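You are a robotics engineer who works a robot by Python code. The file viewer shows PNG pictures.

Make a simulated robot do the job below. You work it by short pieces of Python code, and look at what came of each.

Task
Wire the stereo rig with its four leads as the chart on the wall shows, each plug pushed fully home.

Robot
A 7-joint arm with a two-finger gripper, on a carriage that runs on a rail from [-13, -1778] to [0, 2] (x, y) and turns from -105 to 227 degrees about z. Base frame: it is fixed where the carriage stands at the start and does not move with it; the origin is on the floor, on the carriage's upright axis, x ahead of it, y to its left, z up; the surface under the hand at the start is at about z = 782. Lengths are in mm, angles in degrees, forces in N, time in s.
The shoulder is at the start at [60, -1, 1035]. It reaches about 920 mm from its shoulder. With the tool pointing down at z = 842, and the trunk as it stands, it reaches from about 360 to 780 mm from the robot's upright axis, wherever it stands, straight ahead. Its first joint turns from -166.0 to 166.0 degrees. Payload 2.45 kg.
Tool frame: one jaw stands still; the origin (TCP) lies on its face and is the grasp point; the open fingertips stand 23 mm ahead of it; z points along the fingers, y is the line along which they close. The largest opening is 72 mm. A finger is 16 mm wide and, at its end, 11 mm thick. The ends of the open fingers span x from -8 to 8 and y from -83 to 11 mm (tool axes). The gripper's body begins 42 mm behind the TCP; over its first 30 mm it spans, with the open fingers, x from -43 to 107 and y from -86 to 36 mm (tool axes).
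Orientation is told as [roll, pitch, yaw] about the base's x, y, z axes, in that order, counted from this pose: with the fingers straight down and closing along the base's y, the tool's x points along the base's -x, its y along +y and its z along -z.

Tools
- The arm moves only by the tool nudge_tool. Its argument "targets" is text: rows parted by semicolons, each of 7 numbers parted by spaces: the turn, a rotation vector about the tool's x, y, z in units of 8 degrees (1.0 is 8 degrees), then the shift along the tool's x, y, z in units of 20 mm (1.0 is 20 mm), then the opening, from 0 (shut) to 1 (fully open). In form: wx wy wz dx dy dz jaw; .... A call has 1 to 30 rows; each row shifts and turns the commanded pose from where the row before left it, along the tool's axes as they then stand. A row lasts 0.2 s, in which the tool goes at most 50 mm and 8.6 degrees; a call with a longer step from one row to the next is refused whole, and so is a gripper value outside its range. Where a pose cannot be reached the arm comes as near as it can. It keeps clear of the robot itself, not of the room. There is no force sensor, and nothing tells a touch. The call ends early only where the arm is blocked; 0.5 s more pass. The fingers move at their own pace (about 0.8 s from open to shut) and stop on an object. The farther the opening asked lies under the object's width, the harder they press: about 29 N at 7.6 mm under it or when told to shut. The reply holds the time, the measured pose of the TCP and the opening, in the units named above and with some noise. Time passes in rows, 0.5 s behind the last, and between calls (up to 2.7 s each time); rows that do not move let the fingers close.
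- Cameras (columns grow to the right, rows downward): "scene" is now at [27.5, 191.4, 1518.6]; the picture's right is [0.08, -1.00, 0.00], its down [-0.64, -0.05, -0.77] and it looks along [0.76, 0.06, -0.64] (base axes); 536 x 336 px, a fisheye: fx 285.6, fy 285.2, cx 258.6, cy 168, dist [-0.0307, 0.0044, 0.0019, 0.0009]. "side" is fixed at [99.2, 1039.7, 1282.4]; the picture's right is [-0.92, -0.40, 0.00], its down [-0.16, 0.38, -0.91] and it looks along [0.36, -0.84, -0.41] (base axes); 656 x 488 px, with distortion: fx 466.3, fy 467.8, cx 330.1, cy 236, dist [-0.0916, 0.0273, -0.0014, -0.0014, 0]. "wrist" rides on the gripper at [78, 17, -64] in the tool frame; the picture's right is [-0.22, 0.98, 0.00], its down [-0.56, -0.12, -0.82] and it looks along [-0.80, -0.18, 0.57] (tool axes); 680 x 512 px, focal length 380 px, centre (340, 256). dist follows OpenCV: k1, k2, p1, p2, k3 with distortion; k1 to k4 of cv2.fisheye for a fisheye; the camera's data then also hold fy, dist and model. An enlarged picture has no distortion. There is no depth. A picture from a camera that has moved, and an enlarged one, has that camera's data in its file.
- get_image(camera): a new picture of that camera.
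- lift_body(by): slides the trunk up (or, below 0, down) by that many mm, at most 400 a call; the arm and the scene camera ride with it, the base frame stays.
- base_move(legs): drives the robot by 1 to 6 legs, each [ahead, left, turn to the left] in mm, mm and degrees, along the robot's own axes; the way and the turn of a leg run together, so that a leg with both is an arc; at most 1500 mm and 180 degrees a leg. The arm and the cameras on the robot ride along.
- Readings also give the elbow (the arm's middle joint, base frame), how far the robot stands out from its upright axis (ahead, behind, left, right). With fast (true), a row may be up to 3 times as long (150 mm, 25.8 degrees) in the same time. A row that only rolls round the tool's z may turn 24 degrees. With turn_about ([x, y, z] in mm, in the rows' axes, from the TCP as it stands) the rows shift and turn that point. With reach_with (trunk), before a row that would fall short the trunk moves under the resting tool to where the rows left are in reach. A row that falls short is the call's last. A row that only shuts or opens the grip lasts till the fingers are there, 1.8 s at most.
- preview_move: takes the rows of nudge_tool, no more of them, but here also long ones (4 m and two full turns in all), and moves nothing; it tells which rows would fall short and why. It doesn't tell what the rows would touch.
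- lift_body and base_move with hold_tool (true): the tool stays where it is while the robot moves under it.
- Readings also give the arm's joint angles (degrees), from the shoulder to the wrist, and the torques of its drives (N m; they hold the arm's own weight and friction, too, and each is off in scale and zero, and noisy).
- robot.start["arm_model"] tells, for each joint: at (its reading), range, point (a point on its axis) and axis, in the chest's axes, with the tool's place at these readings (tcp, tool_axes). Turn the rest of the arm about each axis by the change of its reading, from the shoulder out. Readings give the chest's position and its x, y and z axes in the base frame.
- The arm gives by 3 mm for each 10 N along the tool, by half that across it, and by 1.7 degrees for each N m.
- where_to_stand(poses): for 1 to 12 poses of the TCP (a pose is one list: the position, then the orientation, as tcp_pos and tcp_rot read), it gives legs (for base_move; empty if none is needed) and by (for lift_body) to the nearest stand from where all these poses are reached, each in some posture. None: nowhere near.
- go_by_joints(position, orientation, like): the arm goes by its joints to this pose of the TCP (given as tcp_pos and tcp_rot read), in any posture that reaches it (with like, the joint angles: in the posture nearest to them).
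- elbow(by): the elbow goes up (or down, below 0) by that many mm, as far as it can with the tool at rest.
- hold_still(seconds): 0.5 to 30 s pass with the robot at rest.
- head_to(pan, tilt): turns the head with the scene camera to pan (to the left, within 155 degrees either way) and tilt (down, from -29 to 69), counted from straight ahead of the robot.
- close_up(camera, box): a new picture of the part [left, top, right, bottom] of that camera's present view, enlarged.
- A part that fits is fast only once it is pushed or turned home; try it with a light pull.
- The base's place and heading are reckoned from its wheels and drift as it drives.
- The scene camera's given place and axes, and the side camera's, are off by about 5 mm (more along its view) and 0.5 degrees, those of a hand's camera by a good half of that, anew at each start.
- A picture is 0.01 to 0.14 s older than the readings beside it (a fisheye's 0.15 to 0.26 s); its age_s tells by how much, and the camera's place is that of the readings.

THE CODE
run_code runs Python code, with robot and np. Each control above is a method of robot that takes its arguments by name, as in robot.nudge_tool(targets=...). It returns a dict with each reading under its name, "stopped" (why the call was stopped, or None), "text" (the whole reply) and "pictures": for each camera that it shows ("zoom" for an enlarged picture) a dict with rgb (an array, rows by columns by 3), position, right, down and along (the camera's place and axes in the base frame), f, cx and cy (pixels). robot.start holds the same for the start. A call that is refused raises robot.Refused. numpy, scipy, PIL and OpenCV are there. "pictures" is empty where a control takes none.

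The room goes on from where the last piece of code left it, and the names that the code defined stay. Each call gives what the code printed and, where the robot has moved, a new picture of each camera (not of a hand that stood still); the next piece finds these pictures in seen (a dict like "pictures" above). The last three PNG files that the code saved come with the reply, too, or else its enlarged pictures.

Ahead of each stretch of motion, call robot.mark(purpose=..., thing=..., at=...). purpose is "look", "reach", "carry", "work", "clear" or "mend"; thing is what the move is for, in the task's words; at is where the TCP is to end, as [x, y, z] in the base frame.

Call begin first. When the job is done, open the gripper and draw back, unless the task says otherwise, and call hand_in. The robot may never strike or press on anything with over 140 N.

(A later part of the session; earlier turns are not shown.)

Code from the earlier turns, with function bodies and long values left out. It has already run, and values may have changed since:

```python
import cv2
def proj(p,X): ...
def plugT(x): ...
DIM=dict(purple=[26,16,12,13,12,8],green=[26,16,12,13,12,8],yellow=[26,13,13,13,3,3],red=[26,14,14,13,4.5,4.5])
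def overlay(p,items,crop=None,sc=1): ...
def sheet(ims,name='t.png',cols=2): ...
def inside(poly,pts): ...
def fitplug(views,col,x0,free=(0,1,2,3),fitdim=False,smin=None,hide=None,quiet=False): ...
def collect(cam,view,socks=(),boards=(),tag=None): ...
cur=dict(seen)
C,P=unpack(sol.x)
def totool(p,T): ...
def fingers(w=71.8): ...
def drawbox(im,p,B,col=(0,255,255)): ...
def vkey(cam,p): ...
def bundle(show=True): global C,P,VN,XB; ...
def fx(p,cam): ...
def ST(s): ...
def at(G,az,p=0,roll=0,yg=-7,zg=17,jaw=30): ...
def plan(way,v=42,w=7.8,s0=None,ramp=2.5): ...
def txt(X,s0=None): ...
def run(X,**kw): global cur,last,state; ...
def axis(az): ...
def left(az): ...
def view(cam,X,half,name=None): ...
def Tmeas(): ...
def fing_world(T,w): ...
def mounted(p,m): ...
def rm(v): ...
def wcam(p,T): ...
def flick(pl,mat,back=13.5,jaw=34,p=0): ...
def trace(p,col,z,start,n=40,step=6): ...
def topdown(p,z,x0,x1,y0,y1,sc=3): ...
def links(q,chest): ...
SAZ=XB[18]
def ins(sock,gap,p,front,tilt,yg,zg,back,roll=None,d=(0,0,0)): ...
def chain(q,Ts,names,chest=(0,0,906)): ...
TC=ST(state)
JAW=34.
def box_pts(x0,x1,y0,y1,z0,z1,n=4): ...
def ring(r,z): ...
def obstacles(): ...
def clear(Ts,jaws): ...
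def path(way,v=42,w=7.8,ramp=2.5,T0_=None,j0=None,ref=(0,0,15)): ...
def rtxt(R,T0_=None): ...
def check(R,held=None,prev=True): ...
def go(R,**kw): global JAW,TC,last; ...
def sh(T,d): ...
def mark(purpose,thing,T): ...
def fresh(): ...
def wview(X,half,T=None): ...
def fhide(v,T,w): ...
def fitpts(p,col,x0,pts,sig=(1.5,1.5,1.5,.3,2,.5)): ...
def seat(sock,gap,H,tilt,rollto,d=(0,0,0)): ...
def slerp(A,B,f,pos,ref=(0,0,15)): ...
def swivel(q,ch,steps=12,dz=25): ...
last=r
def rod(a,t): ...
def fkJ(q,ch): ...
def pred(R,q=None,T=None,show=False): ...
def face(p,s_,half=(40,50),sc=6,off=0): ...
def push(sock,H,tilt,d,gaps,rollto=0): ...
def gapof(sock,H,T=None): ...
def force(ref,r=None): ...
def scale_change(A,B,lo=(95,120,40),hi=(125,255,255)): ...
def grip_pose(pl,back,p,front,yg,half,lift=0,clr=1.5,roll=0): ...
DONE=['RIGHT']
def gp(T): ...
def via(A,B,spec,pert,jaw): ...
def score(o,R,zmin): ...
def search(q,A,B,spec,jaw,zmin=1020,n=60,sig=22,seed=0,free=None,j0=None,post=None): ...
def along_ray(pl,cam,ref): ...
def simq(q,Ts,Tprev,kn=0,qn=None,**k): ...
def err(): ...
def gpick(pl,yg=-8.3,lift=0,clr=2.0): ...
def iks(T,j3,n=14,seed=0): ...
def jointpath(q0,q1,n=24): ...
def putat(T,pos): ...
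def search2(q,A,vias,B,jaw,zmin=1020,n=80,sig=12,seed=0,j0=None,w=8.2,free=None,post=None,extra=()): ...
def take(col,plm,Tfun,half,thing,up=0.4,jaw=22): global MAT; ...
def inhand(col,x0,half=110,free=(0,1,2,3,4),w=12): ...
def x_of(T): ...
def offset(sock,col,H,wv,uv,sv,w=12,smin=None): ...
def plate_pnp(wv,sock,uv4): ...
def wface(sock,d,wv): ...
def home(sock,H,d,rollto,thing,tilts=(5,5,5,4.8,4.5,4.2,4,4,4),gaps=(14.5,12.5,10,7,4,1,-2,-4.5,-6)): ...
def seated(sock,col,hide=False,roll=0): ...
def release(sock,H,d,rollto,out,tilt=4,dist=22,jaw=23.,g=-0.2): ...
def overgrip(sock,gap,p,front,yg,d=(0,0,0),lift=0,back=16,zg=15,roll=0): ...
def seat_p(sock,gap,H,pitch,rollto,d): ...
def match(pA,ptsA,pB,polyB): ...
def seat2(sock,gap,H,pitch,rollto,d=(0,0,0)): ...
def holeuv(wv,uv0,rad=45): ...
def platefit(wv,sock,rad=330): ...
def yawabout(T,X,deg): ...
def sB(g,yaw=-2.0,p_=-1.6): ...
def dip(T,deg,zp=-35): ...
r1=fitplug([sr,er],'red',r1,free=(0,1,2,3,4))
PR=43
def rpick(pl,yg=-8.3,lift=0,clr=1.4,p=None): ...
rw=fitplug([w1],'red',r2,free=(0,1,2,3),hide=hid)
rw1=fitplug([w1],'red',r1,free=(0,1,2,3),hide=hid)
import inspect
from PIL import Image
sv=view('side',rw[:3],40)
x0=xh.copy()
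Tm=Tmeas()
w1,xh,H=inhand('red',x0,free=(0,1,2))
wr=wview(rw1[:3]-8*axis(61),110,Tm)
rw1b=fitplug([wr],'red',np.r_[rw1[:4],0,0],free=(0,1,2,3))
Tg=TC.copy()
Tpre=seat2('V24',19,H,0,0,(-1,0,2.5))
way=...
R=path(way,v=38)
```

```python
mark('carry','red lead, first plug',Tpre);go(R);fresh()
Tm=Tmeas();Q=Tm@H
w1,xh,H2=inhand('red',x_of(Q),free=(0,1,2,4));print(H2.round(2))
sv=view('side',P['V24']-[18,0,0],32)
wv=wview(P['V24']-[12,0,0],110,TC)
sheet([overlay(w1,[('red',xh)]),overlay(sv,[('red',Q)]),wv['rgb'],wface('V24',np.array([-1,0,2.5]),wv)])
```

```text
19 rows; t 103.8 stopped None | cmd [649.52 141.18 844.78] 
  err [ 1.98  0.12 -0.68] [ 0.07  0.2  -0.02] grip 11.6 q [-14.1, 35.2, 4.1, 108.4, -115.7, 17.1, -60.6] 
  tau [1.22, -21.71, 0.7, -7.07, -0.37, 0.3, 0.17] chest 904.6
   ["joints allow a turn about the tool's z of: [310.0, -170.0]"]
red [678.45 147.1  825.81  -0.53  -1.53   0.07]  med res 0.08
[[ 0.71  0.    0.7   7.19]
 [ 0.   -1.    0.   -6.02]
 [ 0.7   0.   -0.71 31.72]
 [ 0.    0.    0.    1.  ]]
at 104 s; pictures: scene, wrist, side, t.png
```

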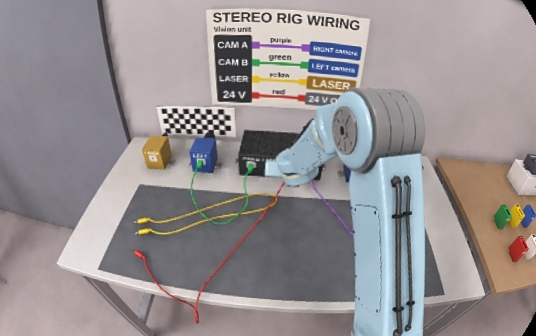

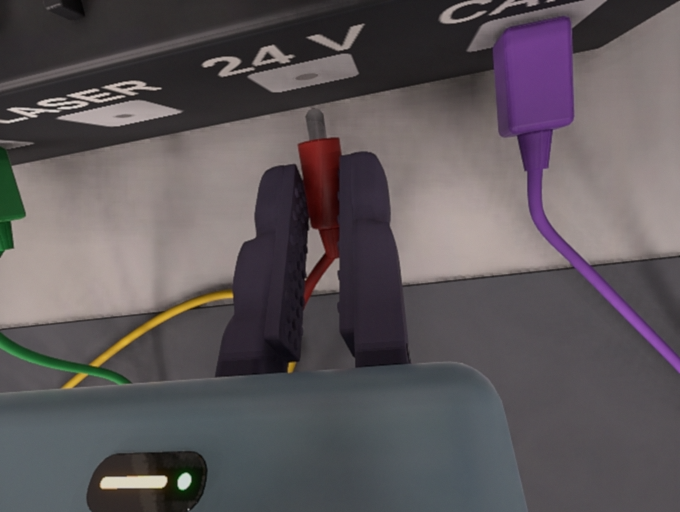

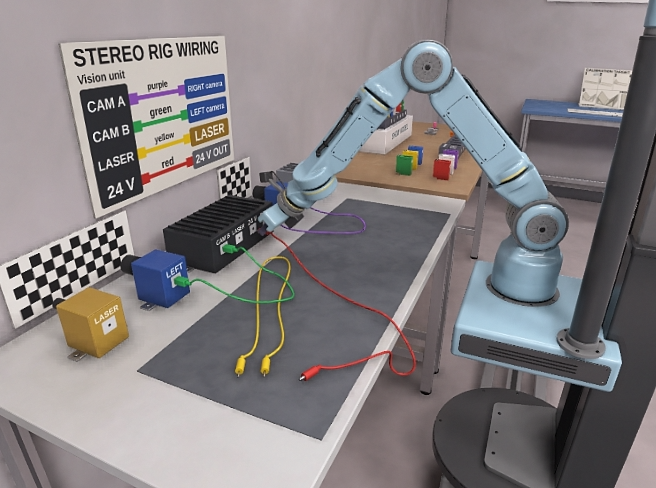

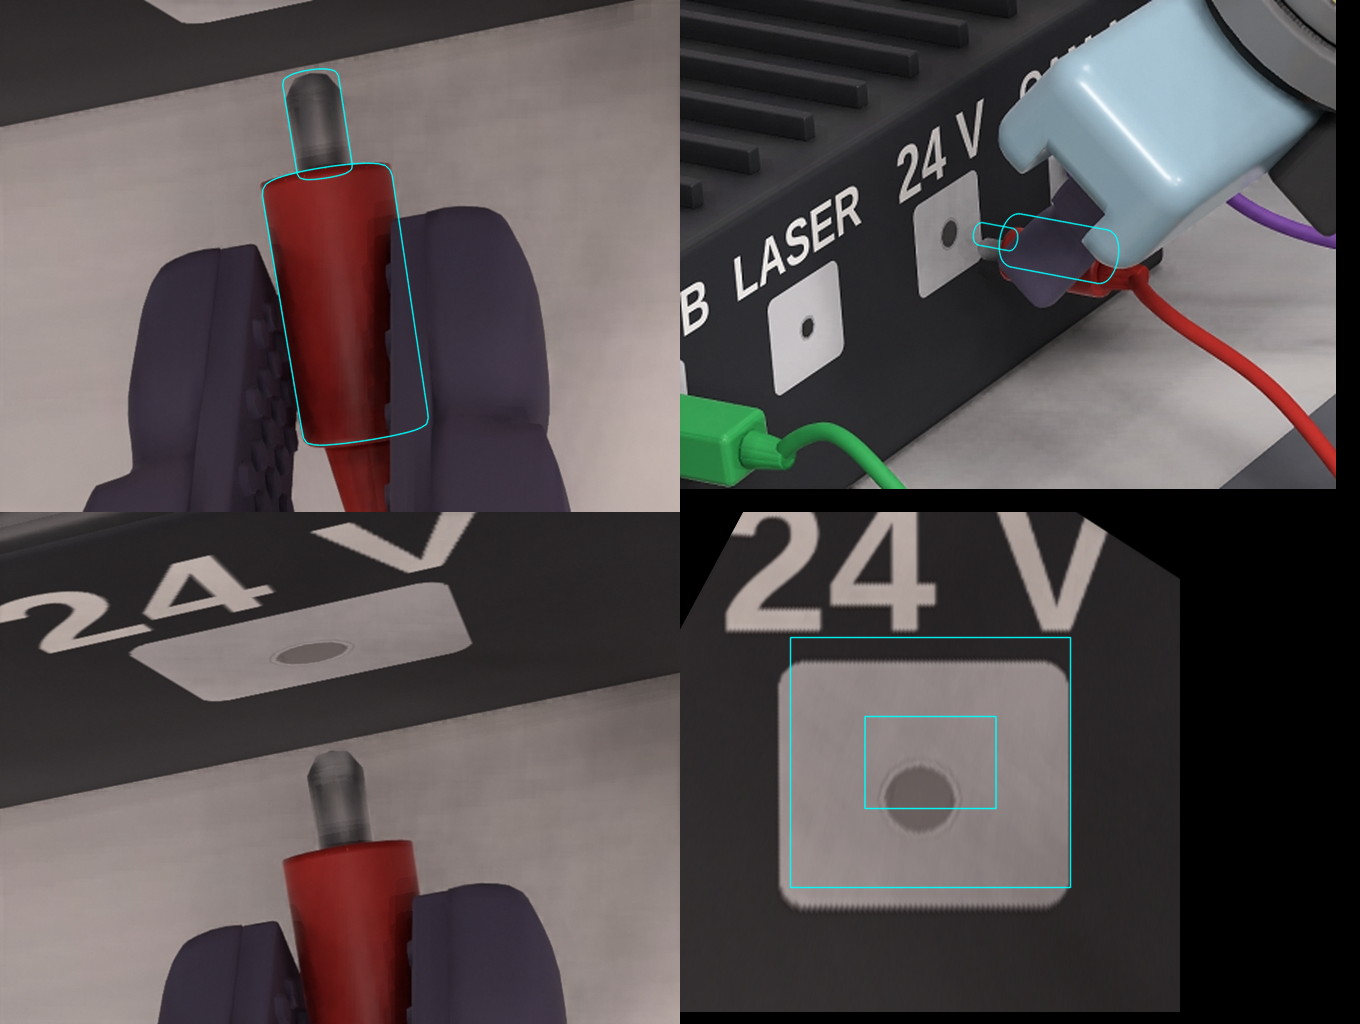

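```python
Pk_=P['V24'];uv=holeuv(wv,(312,141),60);print(uv)
sv2=view('side',P['V24']-[10,0,0],12)
d,xs=offset('V24','red',H,wv,uv,sv2,smin=None)
im=overlay(sv2,[('red',xs)]);c=proj(sv2,P['V24']);cv2.circle(im,tuple(np.round(c).astype(int)),2,(0,255,0),-1)
print(c,sv2['f'],sv2['rgb'].shape)
sheet([im,cv2.convertScaleAbs(sv2['rgb'],alpha=1.7)])
print(DIM)
```

```text
hole extent [0.06 6.92 7.05]
[312.01 140.72]
red [678.13 146.63 824.81  -0.51  -0.     0.  ]  med res 0.11
socket in commanded frame minus P [-2.39 -0.05  4.2 ] miss 0.56
[271.36 236.74] 6744.2 (489, 656, 3)
{'purple': [26, 16, 13, 13, 12, 8], 'green': [26, 16, 13, 13, 12, 8], 'yellow': [26, 13, 13, 14, 3.5, 3.5], 'red': [26, 13, 13, 9.5, 5.5, 5.5]}
at 104 s; pictures: t.png
```

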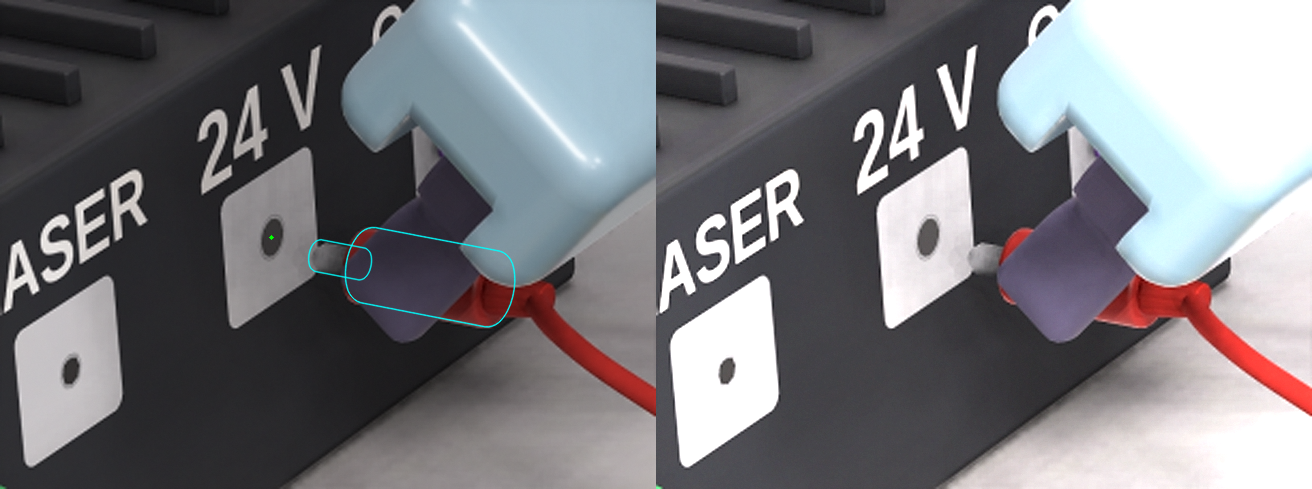

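```python
T1=seat2('V24',12.5,H,0,0,d);R=path([(T1,0)],v=8,ramp=1.5)
mark('carry','red lead, first plug',T1);go(R);fresh()
def meas(sock,col,d,smin=None,half=110):
    global Pk_,wv,sv2
    Pk_=P[sock]+d
    wv=wview(P[sock]+d-[8,0,0],half,TC);uv0=proj(wv,P[sock]+d);uv=holeuv(wv,uv0,60)
    sv2=view('side',P[sock]-[10,0,0],12)
    d2,xs=offset(sock,col,H,wv,uv,sv2,smin=smin)
    im=overlay(sv2,[(col,xs)]);c=proj(sv2,P[sock]);cv2.circle(im,tuple(np.round(c).astype(int)),2,(0,255,0),-1)
    iw=overlay(wv,[(col,TC@H)]);cv2.circle(iw,tuple(np.round(uv).astype(int)),2,(0,255,0),-1)
    Q=TC@H
    for t in np.arange(0,30,1.):
        cv2.circle(iw,tuple(np.round(proj(wv,Q[:3,3]+t*axis(SAZ))).astype(int)),1,(255,0,255),-1)
        cv2.circle(im,tuple(np.round(proj(sv2,xs[:3]+t*axis(SAZ))).astype(int)),1,(255,0,255),-1)
    sheet([im,iw,cv2.convertScaleAbs(sv2['rgb'],alpha=1.5),wface(sock,d2,wv)])
    return d2,xs
d2,xs=meas('V24','red',d)
```

```text
3 rows; t 104.7 stopped None | cmd [654.62 141.07 846.48] 
  err [ 3.68  1.83 -0.78] [0.   0.2  0.31] grip 11.6 q [-15.3, 35.5, 2.3, 106.9, -111.8, 15.5, -63.5] 
  tau [0.31, -21.04, 0.52, -6.79, -0.27, 0.19, 0.1] chest 904.6
   ["joints allow a turn about the tool's z of: [310.0, -170.0]"]
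hole extent [ 0.19 21.03 61.6 ]
red [685.22 146.93 827.53  -0.51  -0.     0.  ]  med res 0.07
socket in commanded frame minus P [-3.75  0.51  3.76] miss 0.55
at 105 s; pictures: scene, wrist, side, t.png
```

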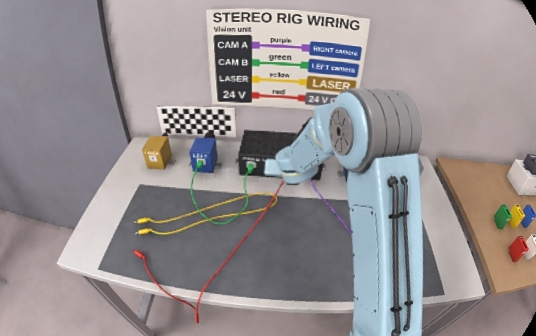

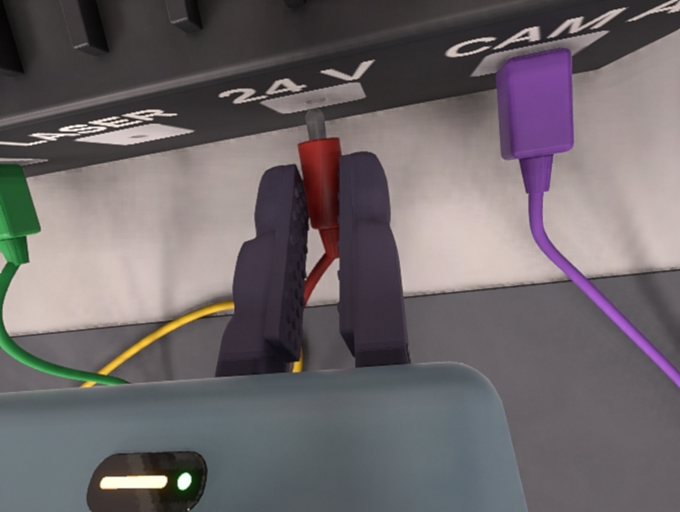

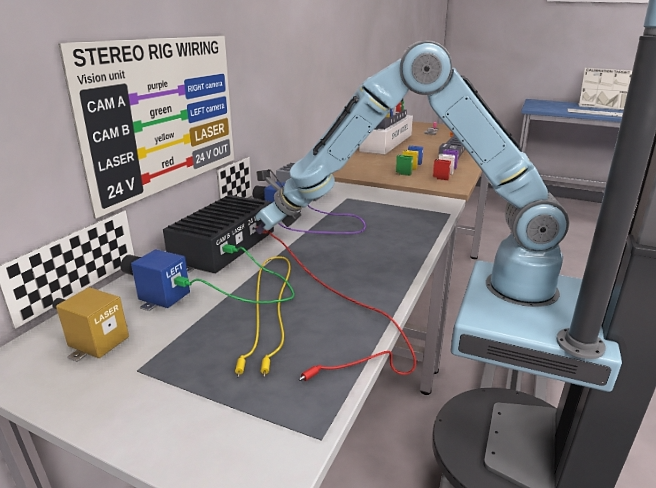

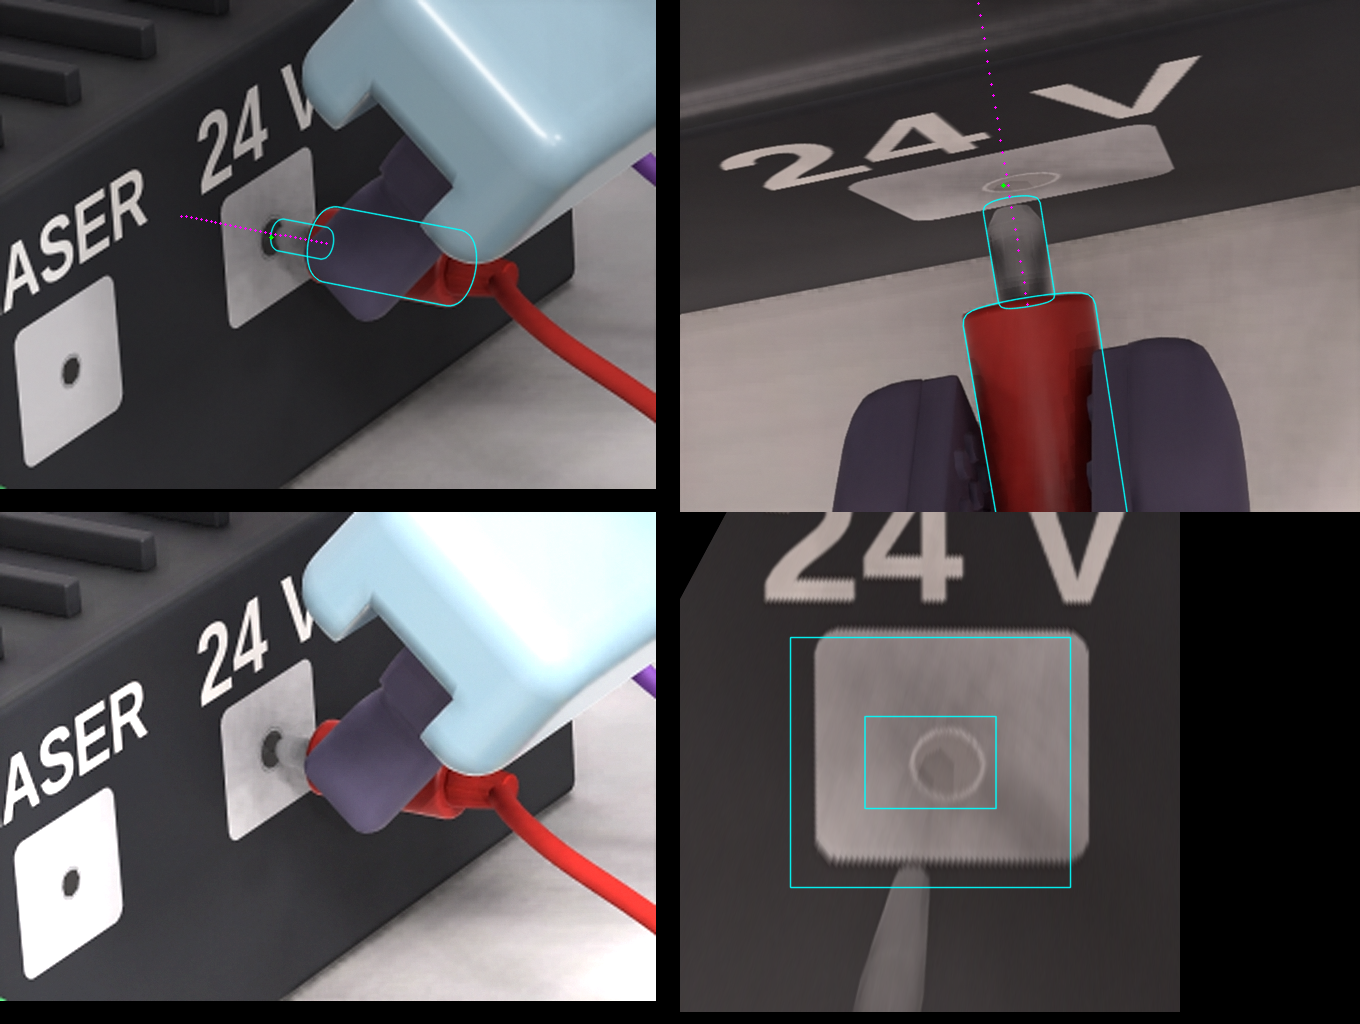

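```python
d2,xs=offset('V24','red',H,wv,(341,182.5),sv2)
print(gapof('V24',H))
iw=wv['rgb'][120:260,260:420];a=cv2.resize(cv2.convertScaleAbs(iw,alpha=1.6),None,fx=4,fy=4,interpolation=cv2.INTER_CUBIC)
cv2.circle(a,(int((341-260+.5)*4),int((182.5-120+.5)*4)),3,(0,255,0),-1)
b=cv2.resize(cv2.convertScaleAbs(sv2['rgb'][190:290,240:360],alpha=1.4),None,fx=5.6,fy=5.6,interpolation=cv2.INTER_CUBIC)
sheet([a,b,wface('V24',d2,wv)])
```

```text
red [685.22 146.93 827.53  -0.51  -0.     0.  ]  med res 0.07
socket in commanded frame minus P [-3.68 -1.11  2.9 ] miss 0.31
[11.32  1.93  3.33]
at 105 s; pictures: t.png
```

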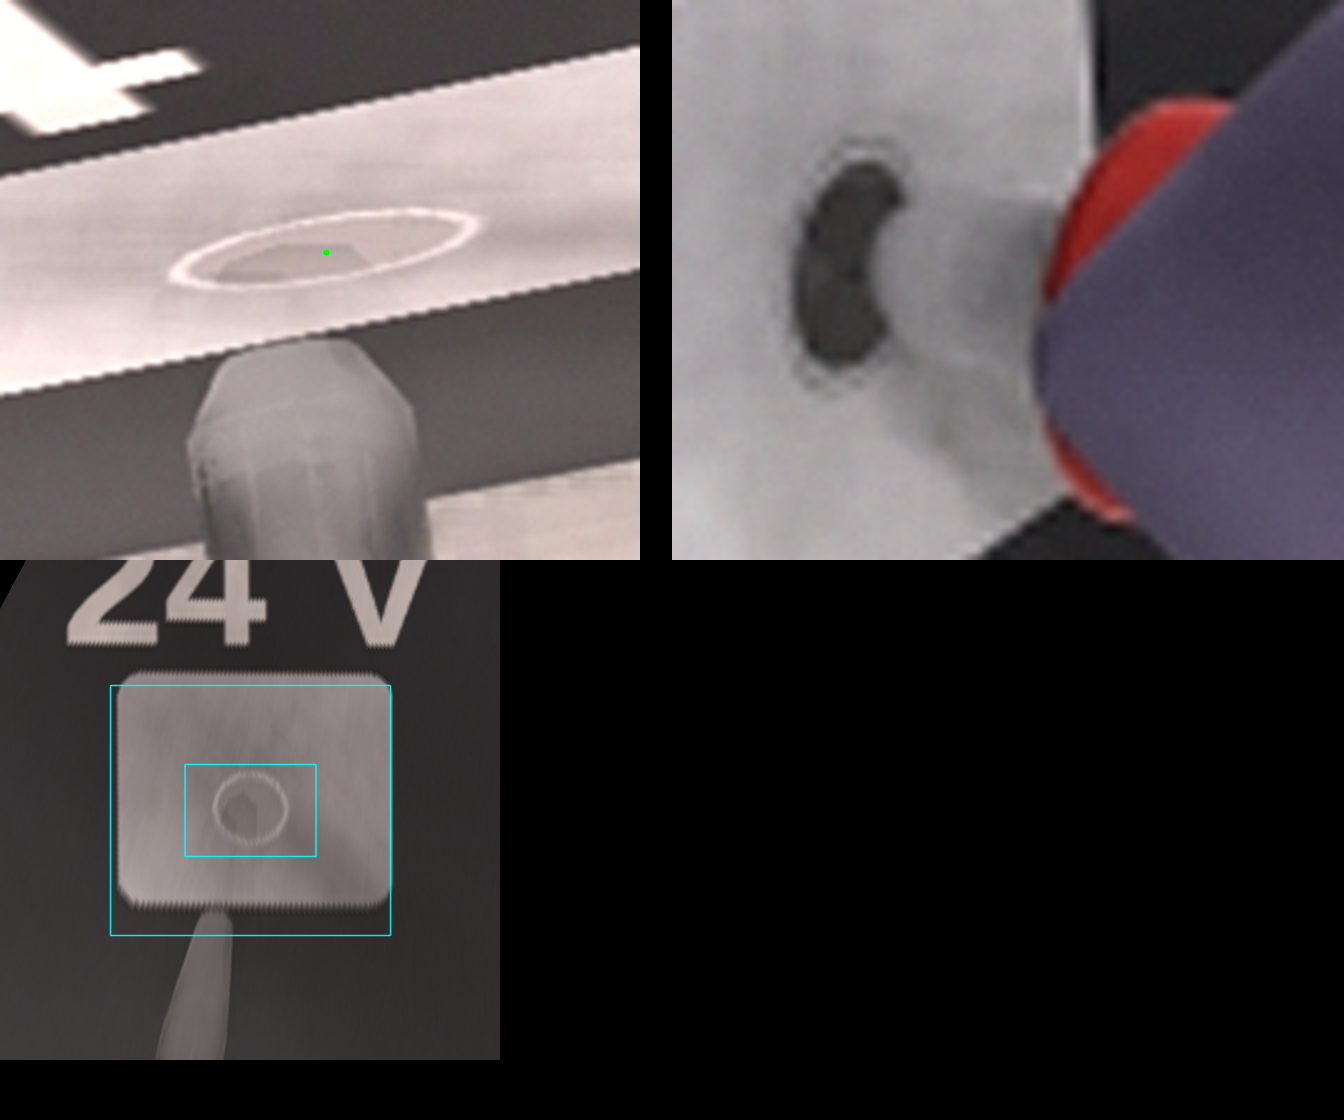

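```python
ref=last;d=d2.copy()
R=[(seat2('V24',10.6,H,0,0,d),0)]+[(seat2('V24',g,H,0,0,d),0) for g in (9.3,7,4.5,2.5)]
mark('work','red lead, first plug',seat2('V24',0,H,0,0,d));go(R);fresh()
print(force(ref).round(1),gapof('V24',H))
def look2(sock,col,d):
    sv=view('side',P[sock]-[10,0,0],12);wv=wview((Tmeas()@H)[:3,3]-[4,0,0],110,Tmeas())
    try: a=seated(sock,col,hide=True)
    except Exception as e: a=sv['rgb']
    sheet([cv2.convertScaleAbs(sv['rgb'],alpha=1.4),overlay(wv,[(col,Tmeas()@H)]),a])
look2('V24','red',d)
```

```text
5 rows; t 106.0 stopped None | cmd [663.34 139.92 845.18] 
  err [-0.24  2.48  1.72] [0.15 0.4  0.15] grip 11.6 q [-15.9, 36.2, 1.0, 105.5, -108.7, 14.2, -65.8] 
  tau [0.24, -21.07, -0.3, -9.38, -0.3, 0.22, 0.1] chest 904.6
   ["joints allow a turn about the tool's z of: [310.0, -170.0]"]
[ 7.4  1.2 -1. ] [6.55 1.44 4.45]
V24 gap 5.46 dz -0.05 pitch -1.5
at 106 s; pictures: scene, wrist, side, t.png
```

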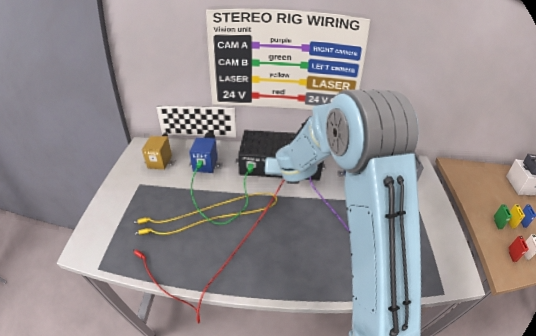

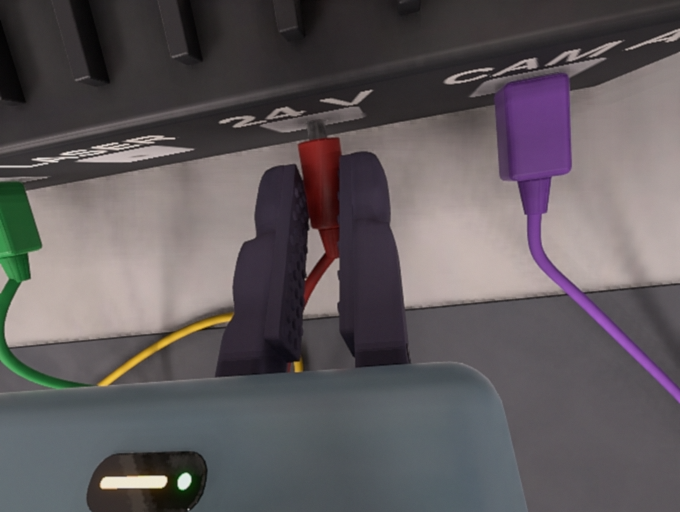

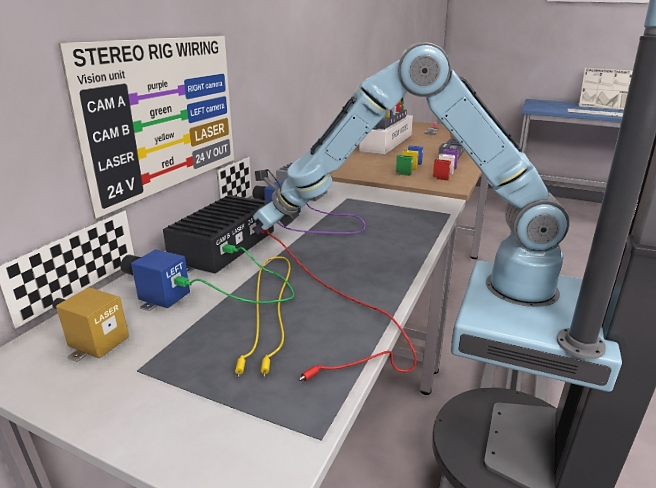

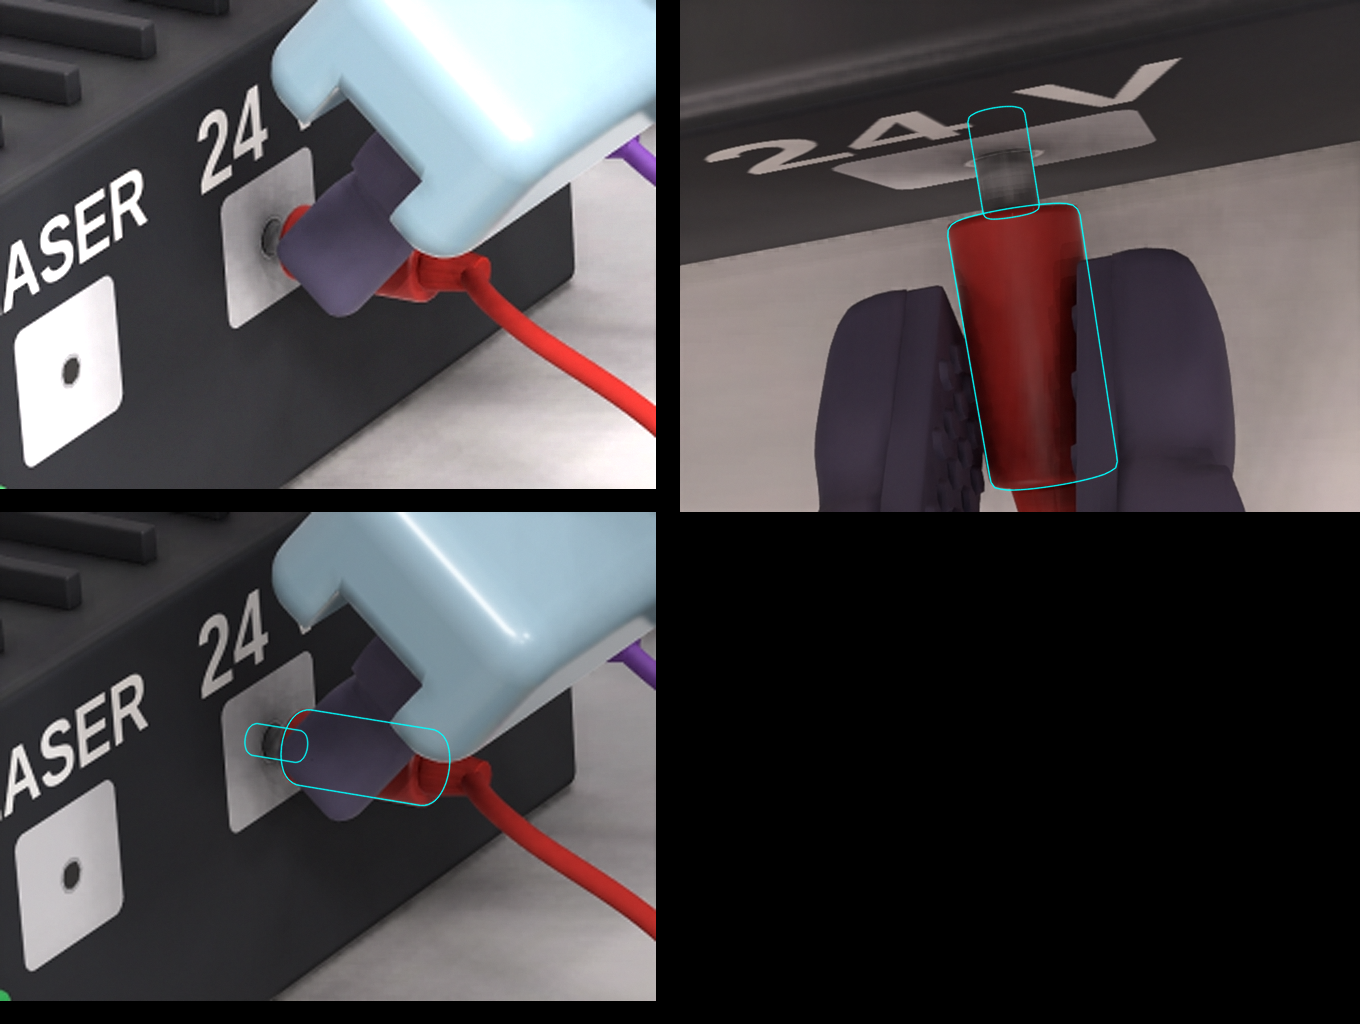

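```python
R=[(seat2('V24',g,H,0,0,d+[0,0,dz]),0) for g,dz in ((0,-.2),(-3,-.5),(-5.5,-.8),(-7,-1))]
go(R);fresh()
print(force(ref).round(1),gapof('V24',H));look2('V24','red',d)
```

```text
4 rows; t 106.9 stopped None | cmd [672.84 139.84 844.18] 
  err [-3.94  2.06  1.32] [0.08 0.5  0.18] grip 11.6 q [-16.6, 36.9, -0.4, 104.1, -105.2, 13.0, -68.5] 
  tau [1.1, -20.41, 0.19, -11.92, -0.57, 0.29, 0.16] chest 902.5
   ["joints allow a turn about the tool's z of: [310.0, -170.0]"]
[16.   2.9 -3.2] [0.78 0.99 2.99]
V24 gap -0.38 dz 0.29 pitch -0.5
at 107 s; pictures: scene, wrist, side, t.png
```

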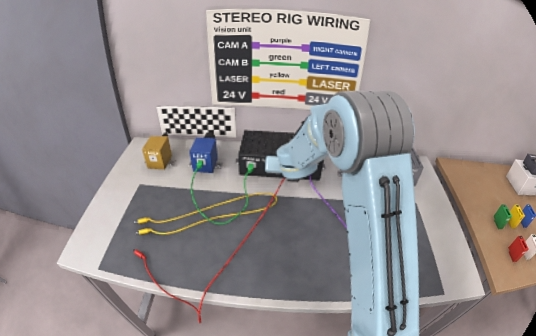

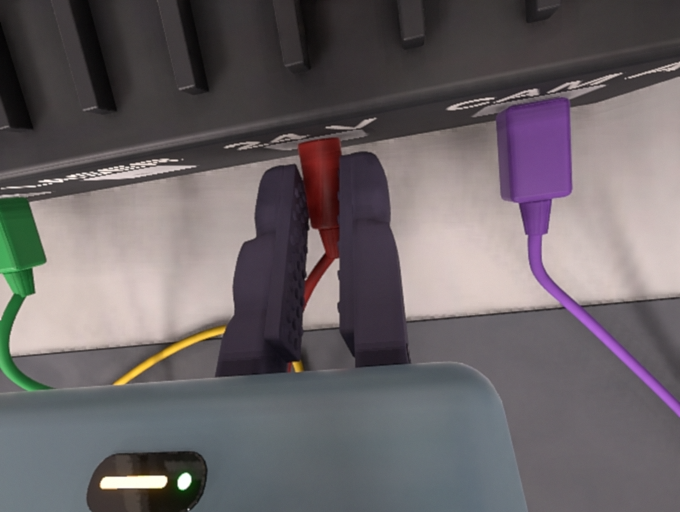

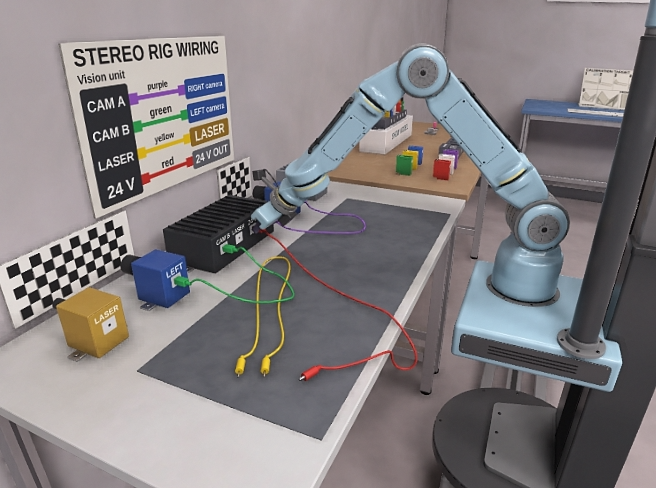

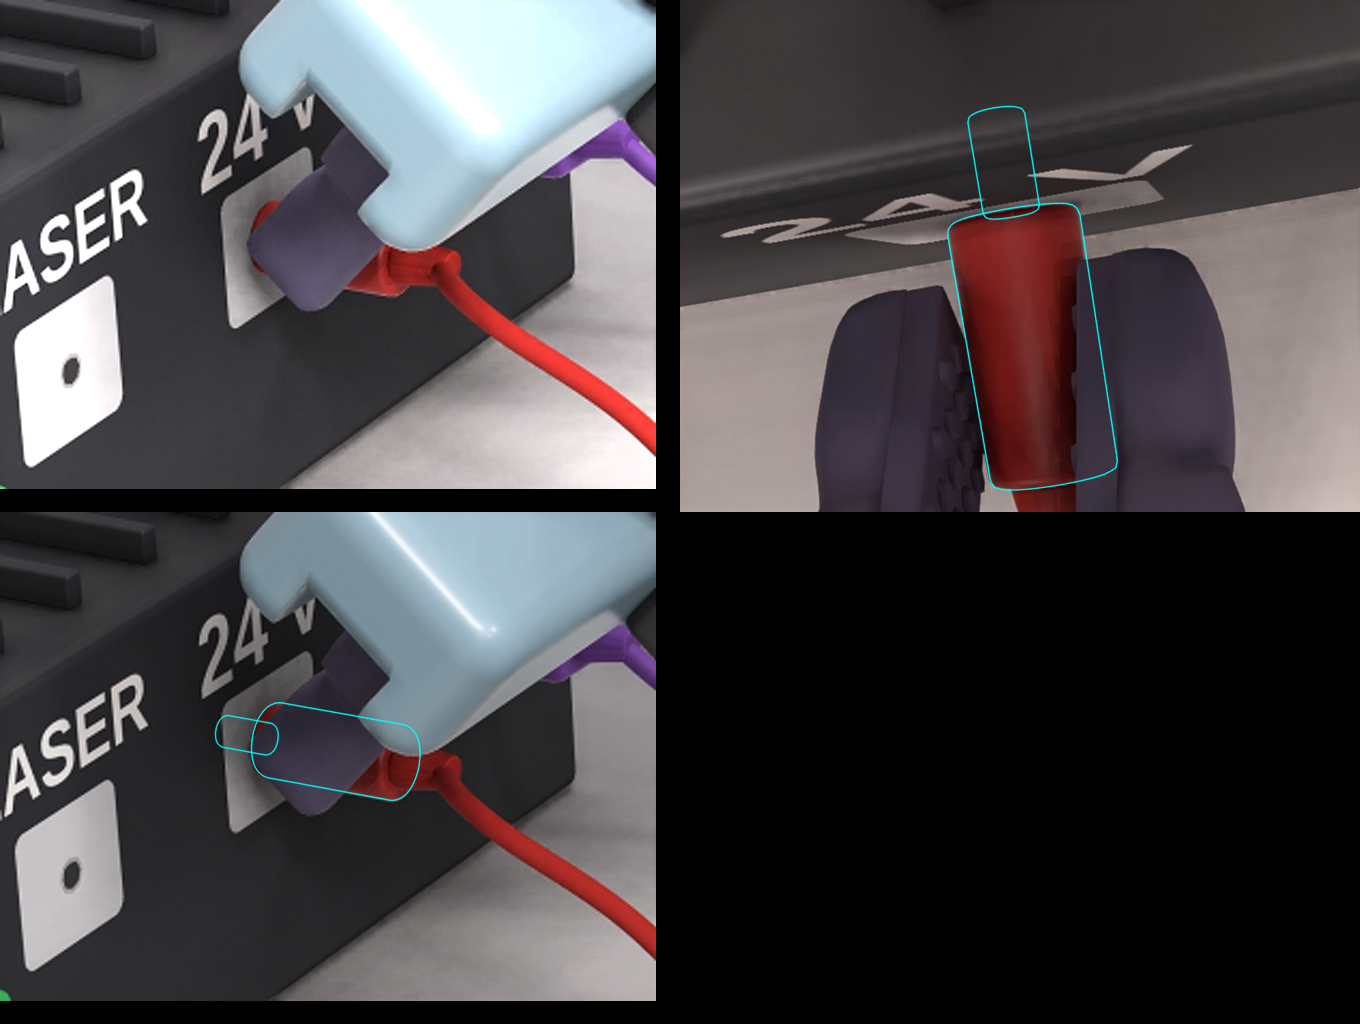

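```python
R=[(seat2('V24',g,H,0,0,d+[0,0,dz]),0) for g,dz in ((-8.6,-1.1),(-8.6,-1.1),(-5,-.8),(-1,-.4),(1.3,0))]
go(R);fresh()
print(force(ref).round(1),gapof('V24',H));look2('V24','red',d)
```

```text
5 rows; t 108.2 stopped None | cmd [664.54 139.91 845.18] 
  err [ 4.16  2.09 -0.08] [-0.   -0.2   0.11] grip 11.6 q [-15.7, 36.6, 1.1, 104.8, -109.8, 14.7, -65.0] 
  tau [-0.87, -21.37, 1.61, -6.05, -0.16, -0.13, 0.11] chest 903.9
   ["joints allow a turn about the tool's z of: [310.0, -170.0]"]
[-3.2  1.2  0.9] [0.78 1.03 2.91]
V24 gap -0.56 dz 0.08 pitch 0.1
at 108 s; pictures: scene, wrist, side, t.png
```

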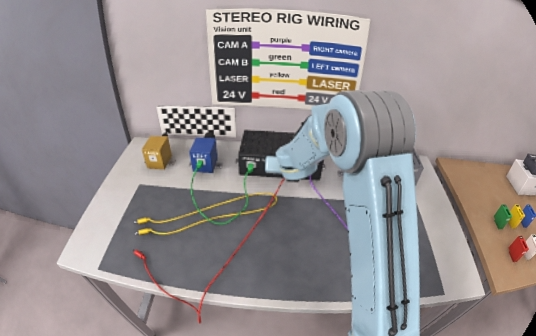

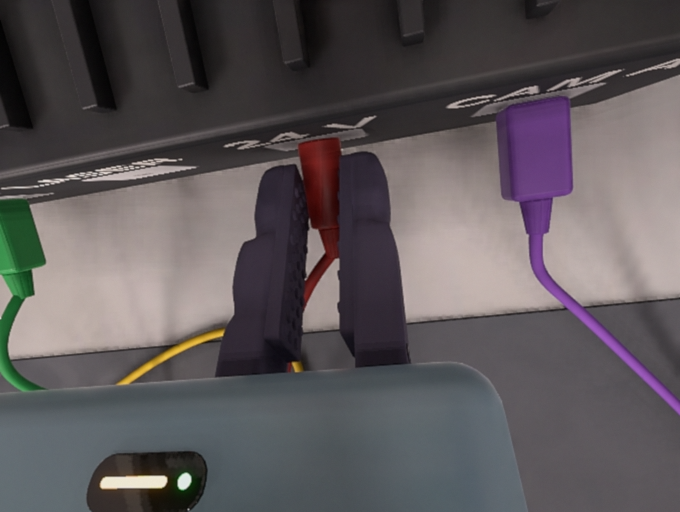

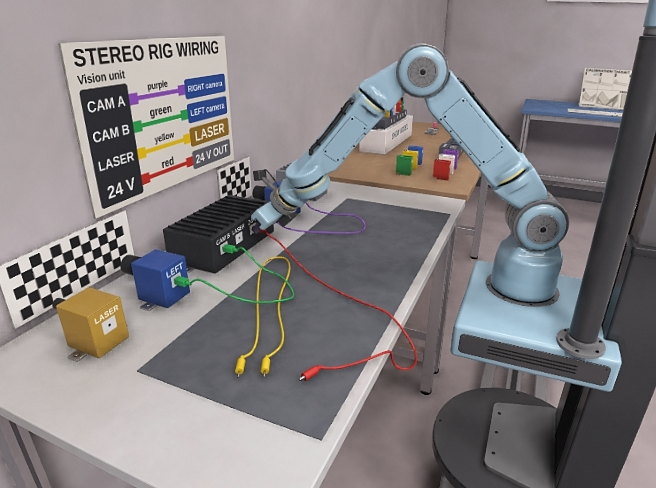

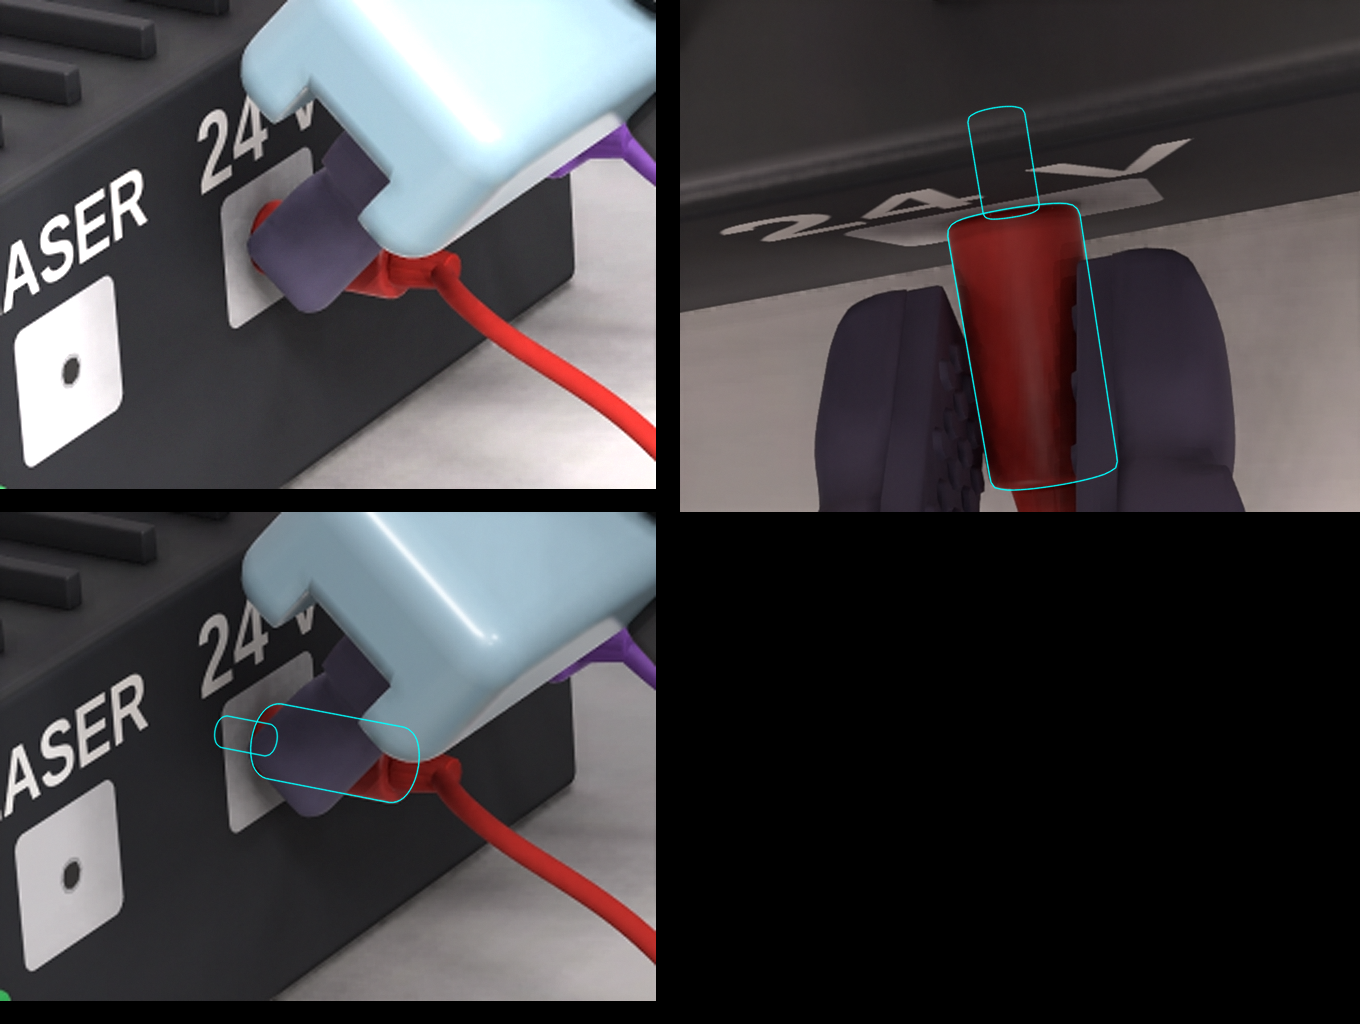

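```python
DONE.append('V24')
va=view('side',r1[:3]-10*axis(61),30);vb=view('scene',r1[:3]-10*axis(61),22)
r1n=fitplug([va,vb],'red',r1,free=(0,1,3));print(r1,rw1b)
vc=view('side',[380,330,790],150);vd=view('scene',[430,330,790],110)
sheet([overlay(va,[('red',r1n)]),overlay(vb,[('red',r1n)]),vc['rgb'],vd['rgb']])
```

```text
red [364.27 535.63 787.36  67.62   0.44   0.  ]  med res 0.07
[369.9  536.46 787.36  61.05   0.44   0.  ] [368.87 535.28 788.87  60.85   0.     0.  ]
at 108 s; pictures: t.png
```

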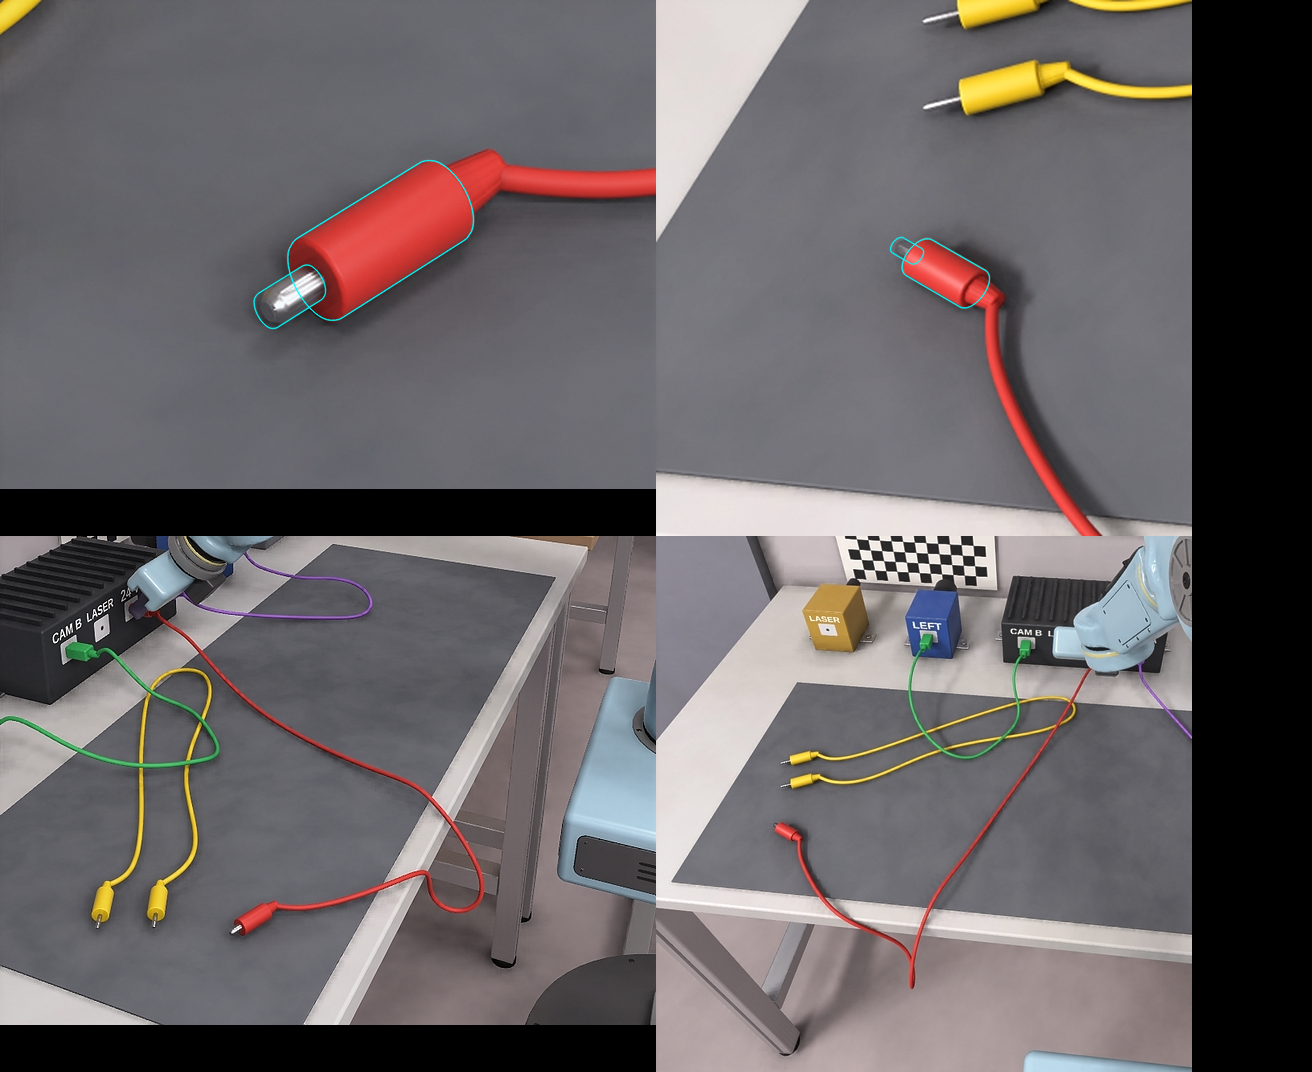

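```python
Tn=seat2('V24',-1.2,H,0,0,d+[0,0,-.4]);Ts=sh(Tn,-3*left(SAZ))
rel=[(Tn,0),(Tn,23.),(Ts,23.)]
plm=r1n.copy();plm[:3]+=[-1,-1,0]
Th=rpick(plm,-9,lift=26)
way=[(sh(Ts,[-14,0,22]),23.),(slerp(Ts,Th,0.12,[605,185,905]),23.),(slerp(Ts,Th,0.5,[490,350,925]),23.),(slerp(Ts,Th,0.92,[375,485,872]),23.),(Th,23.)]
R2=path(way,T0_=Ts,j0=23.,v=44)
R=rel+R2;check(R);o=pred(R)
Tg=rpick(plm,-6.5,0);Tp=seat2('OUT',19,H,0,0,(-2,0,3))
way2=[(slerp(Tg,Tp,0.02,gp(Tg)+[5,-4,35]),0),(slerp(Tg,Tp,0.2,[395,440,905]),0),(slerp(Tg,Tp,0.55,[470,130,950]),0),(slerp(Tg,Tp,0.93,[590,-205,895]),0),(Tp,0)]
R3=path(way2,T0_=Tg,j0=0,v=42);print(len(R3))
o3=pred([(Tg,0)]+R3+[(seat2('OUT',g,H,0,0,(-2,0,3)),0) for g in(10,0,-8)],q=o[-1,:7],T=Th,show=True)
```

```text
19 rows
near: {'fing-VU': (7.0, 1), 'fing-plugV24': (0.0, 0)}
every row is in reach
pred q [ -30.   40.   37.  112. -135.   18.  -74.] elbow [ 297.  162. 1193.] min elbow z 1193.0 max err 0.0 limit margin [127.  78. 110.  30.  29. 146.  74.]
25
[[ -29.   45.   40.  113. -141.   23.  -73.  317.  168. 1172.    0.]
 [ -29.   43.   39.  113. -139.   21.  -74.  311.  166. 1179.    0.]
 [ -30.   39.   36.  112. -133.   17.  -75.  291.  161. 1199.    0.]
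 [ -32.   32.   31.  113. -124.   13.  -76.  256.  148. 1229.    0.]
 [ -34.   26.   25.  116. -115.   10.  -77.  225.  131. 1253.    0.]
 [ -34.   21.   22.  119. -110.    8.  -78.  202.  112. 1269.    0.]
 [ -30.   18.   22.  122. -111.    7.  -76.  188.   90. 1280.    0.]
 [ -24.   14.   23.  126. -114.    6.  -73.  176.   67. 1289.    0.]
 [ -15.   11.   28.  129. -118.    4.  -68.  164.   46. 1295.    0.]
 [  -1.    9.   37.  131. -124.    3.  -63.  154.   24. 1300.    0.]
 [  19.    8.   51.  133. -129.    1.  -60.  146.    2. 1302.    0.]
 [  39.    8.   66.  134. -132.    0.  -59.  139.  -19. 1303.    0.]
 [  53.    9.   75.  135. -133.   -1.  -60.  134.  -38. 1303.    0.]
 [  62.   11.   77.  135. -134.   -2.  -62.  132.  -55. 1301.    0.]
 [  66.   12.   76.  134. -135.   -3.  -63.  133.  -72. 1299.    0.]
 [  68.   14.   73.  133. -136.   -3.  -64.  135.  -88. 1295.    0.]
 [  68.   16.   69.  131. -138.   -4.  -65.  140. -104. 1290.    0.]
 [  68.   18.   63.  129. -139.   -4.  -66.  146. -120. 1284.    0.]
 [  66.   21.   58.  126. -140.   -5.  -66.  155. -135. 1277.    0.]
 [  64.   23.   52.  123. -141.   -6.  -66.  166. -150. 1268.    0.]
 [  62.   26.   46.  119. -142.   -6.  -66.  181. -164. 1257.    0.]
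 [  58.   29.   40.  114. -143.   -7.  -65.  199. -177. 1244.    0.]
 [  54.   33.   35.  109. -144.   -7.  -64.  224. -190. 1225.    0.]
 [  51.   38.   31.  103. -144.   -6.  -64.  251. -202. 1202.    0.]
 [  49.   41.   29.  100. -145.   -6.  -64.  268. -208. 1186.    0.]
 [  48.   42.   28.   99. -145.   -6.  -64.  274. -209. 1181.    0.]
 [  46.   43.   27.   97. -144.   -7.  -62.  281. -205. 1178.    0.]
 [  44.   43.   25.   95. -144.   -8.  -61.  290. -200. 1175.    0.]
 [  43.   44.   23.   93. -144.   -9.  -60.  296. -196. 1172.    0.]]
pred q [  43.   44.   23.   93. -144.   -9.  -60.] elbow [ 296. -196. 1172.] min elbow z 1172.0 max err 0.0 limit margin [ 96.  73.  70.  12.  19. 141.  94.]
at 108 s; pictures: scene, wrist, side
```

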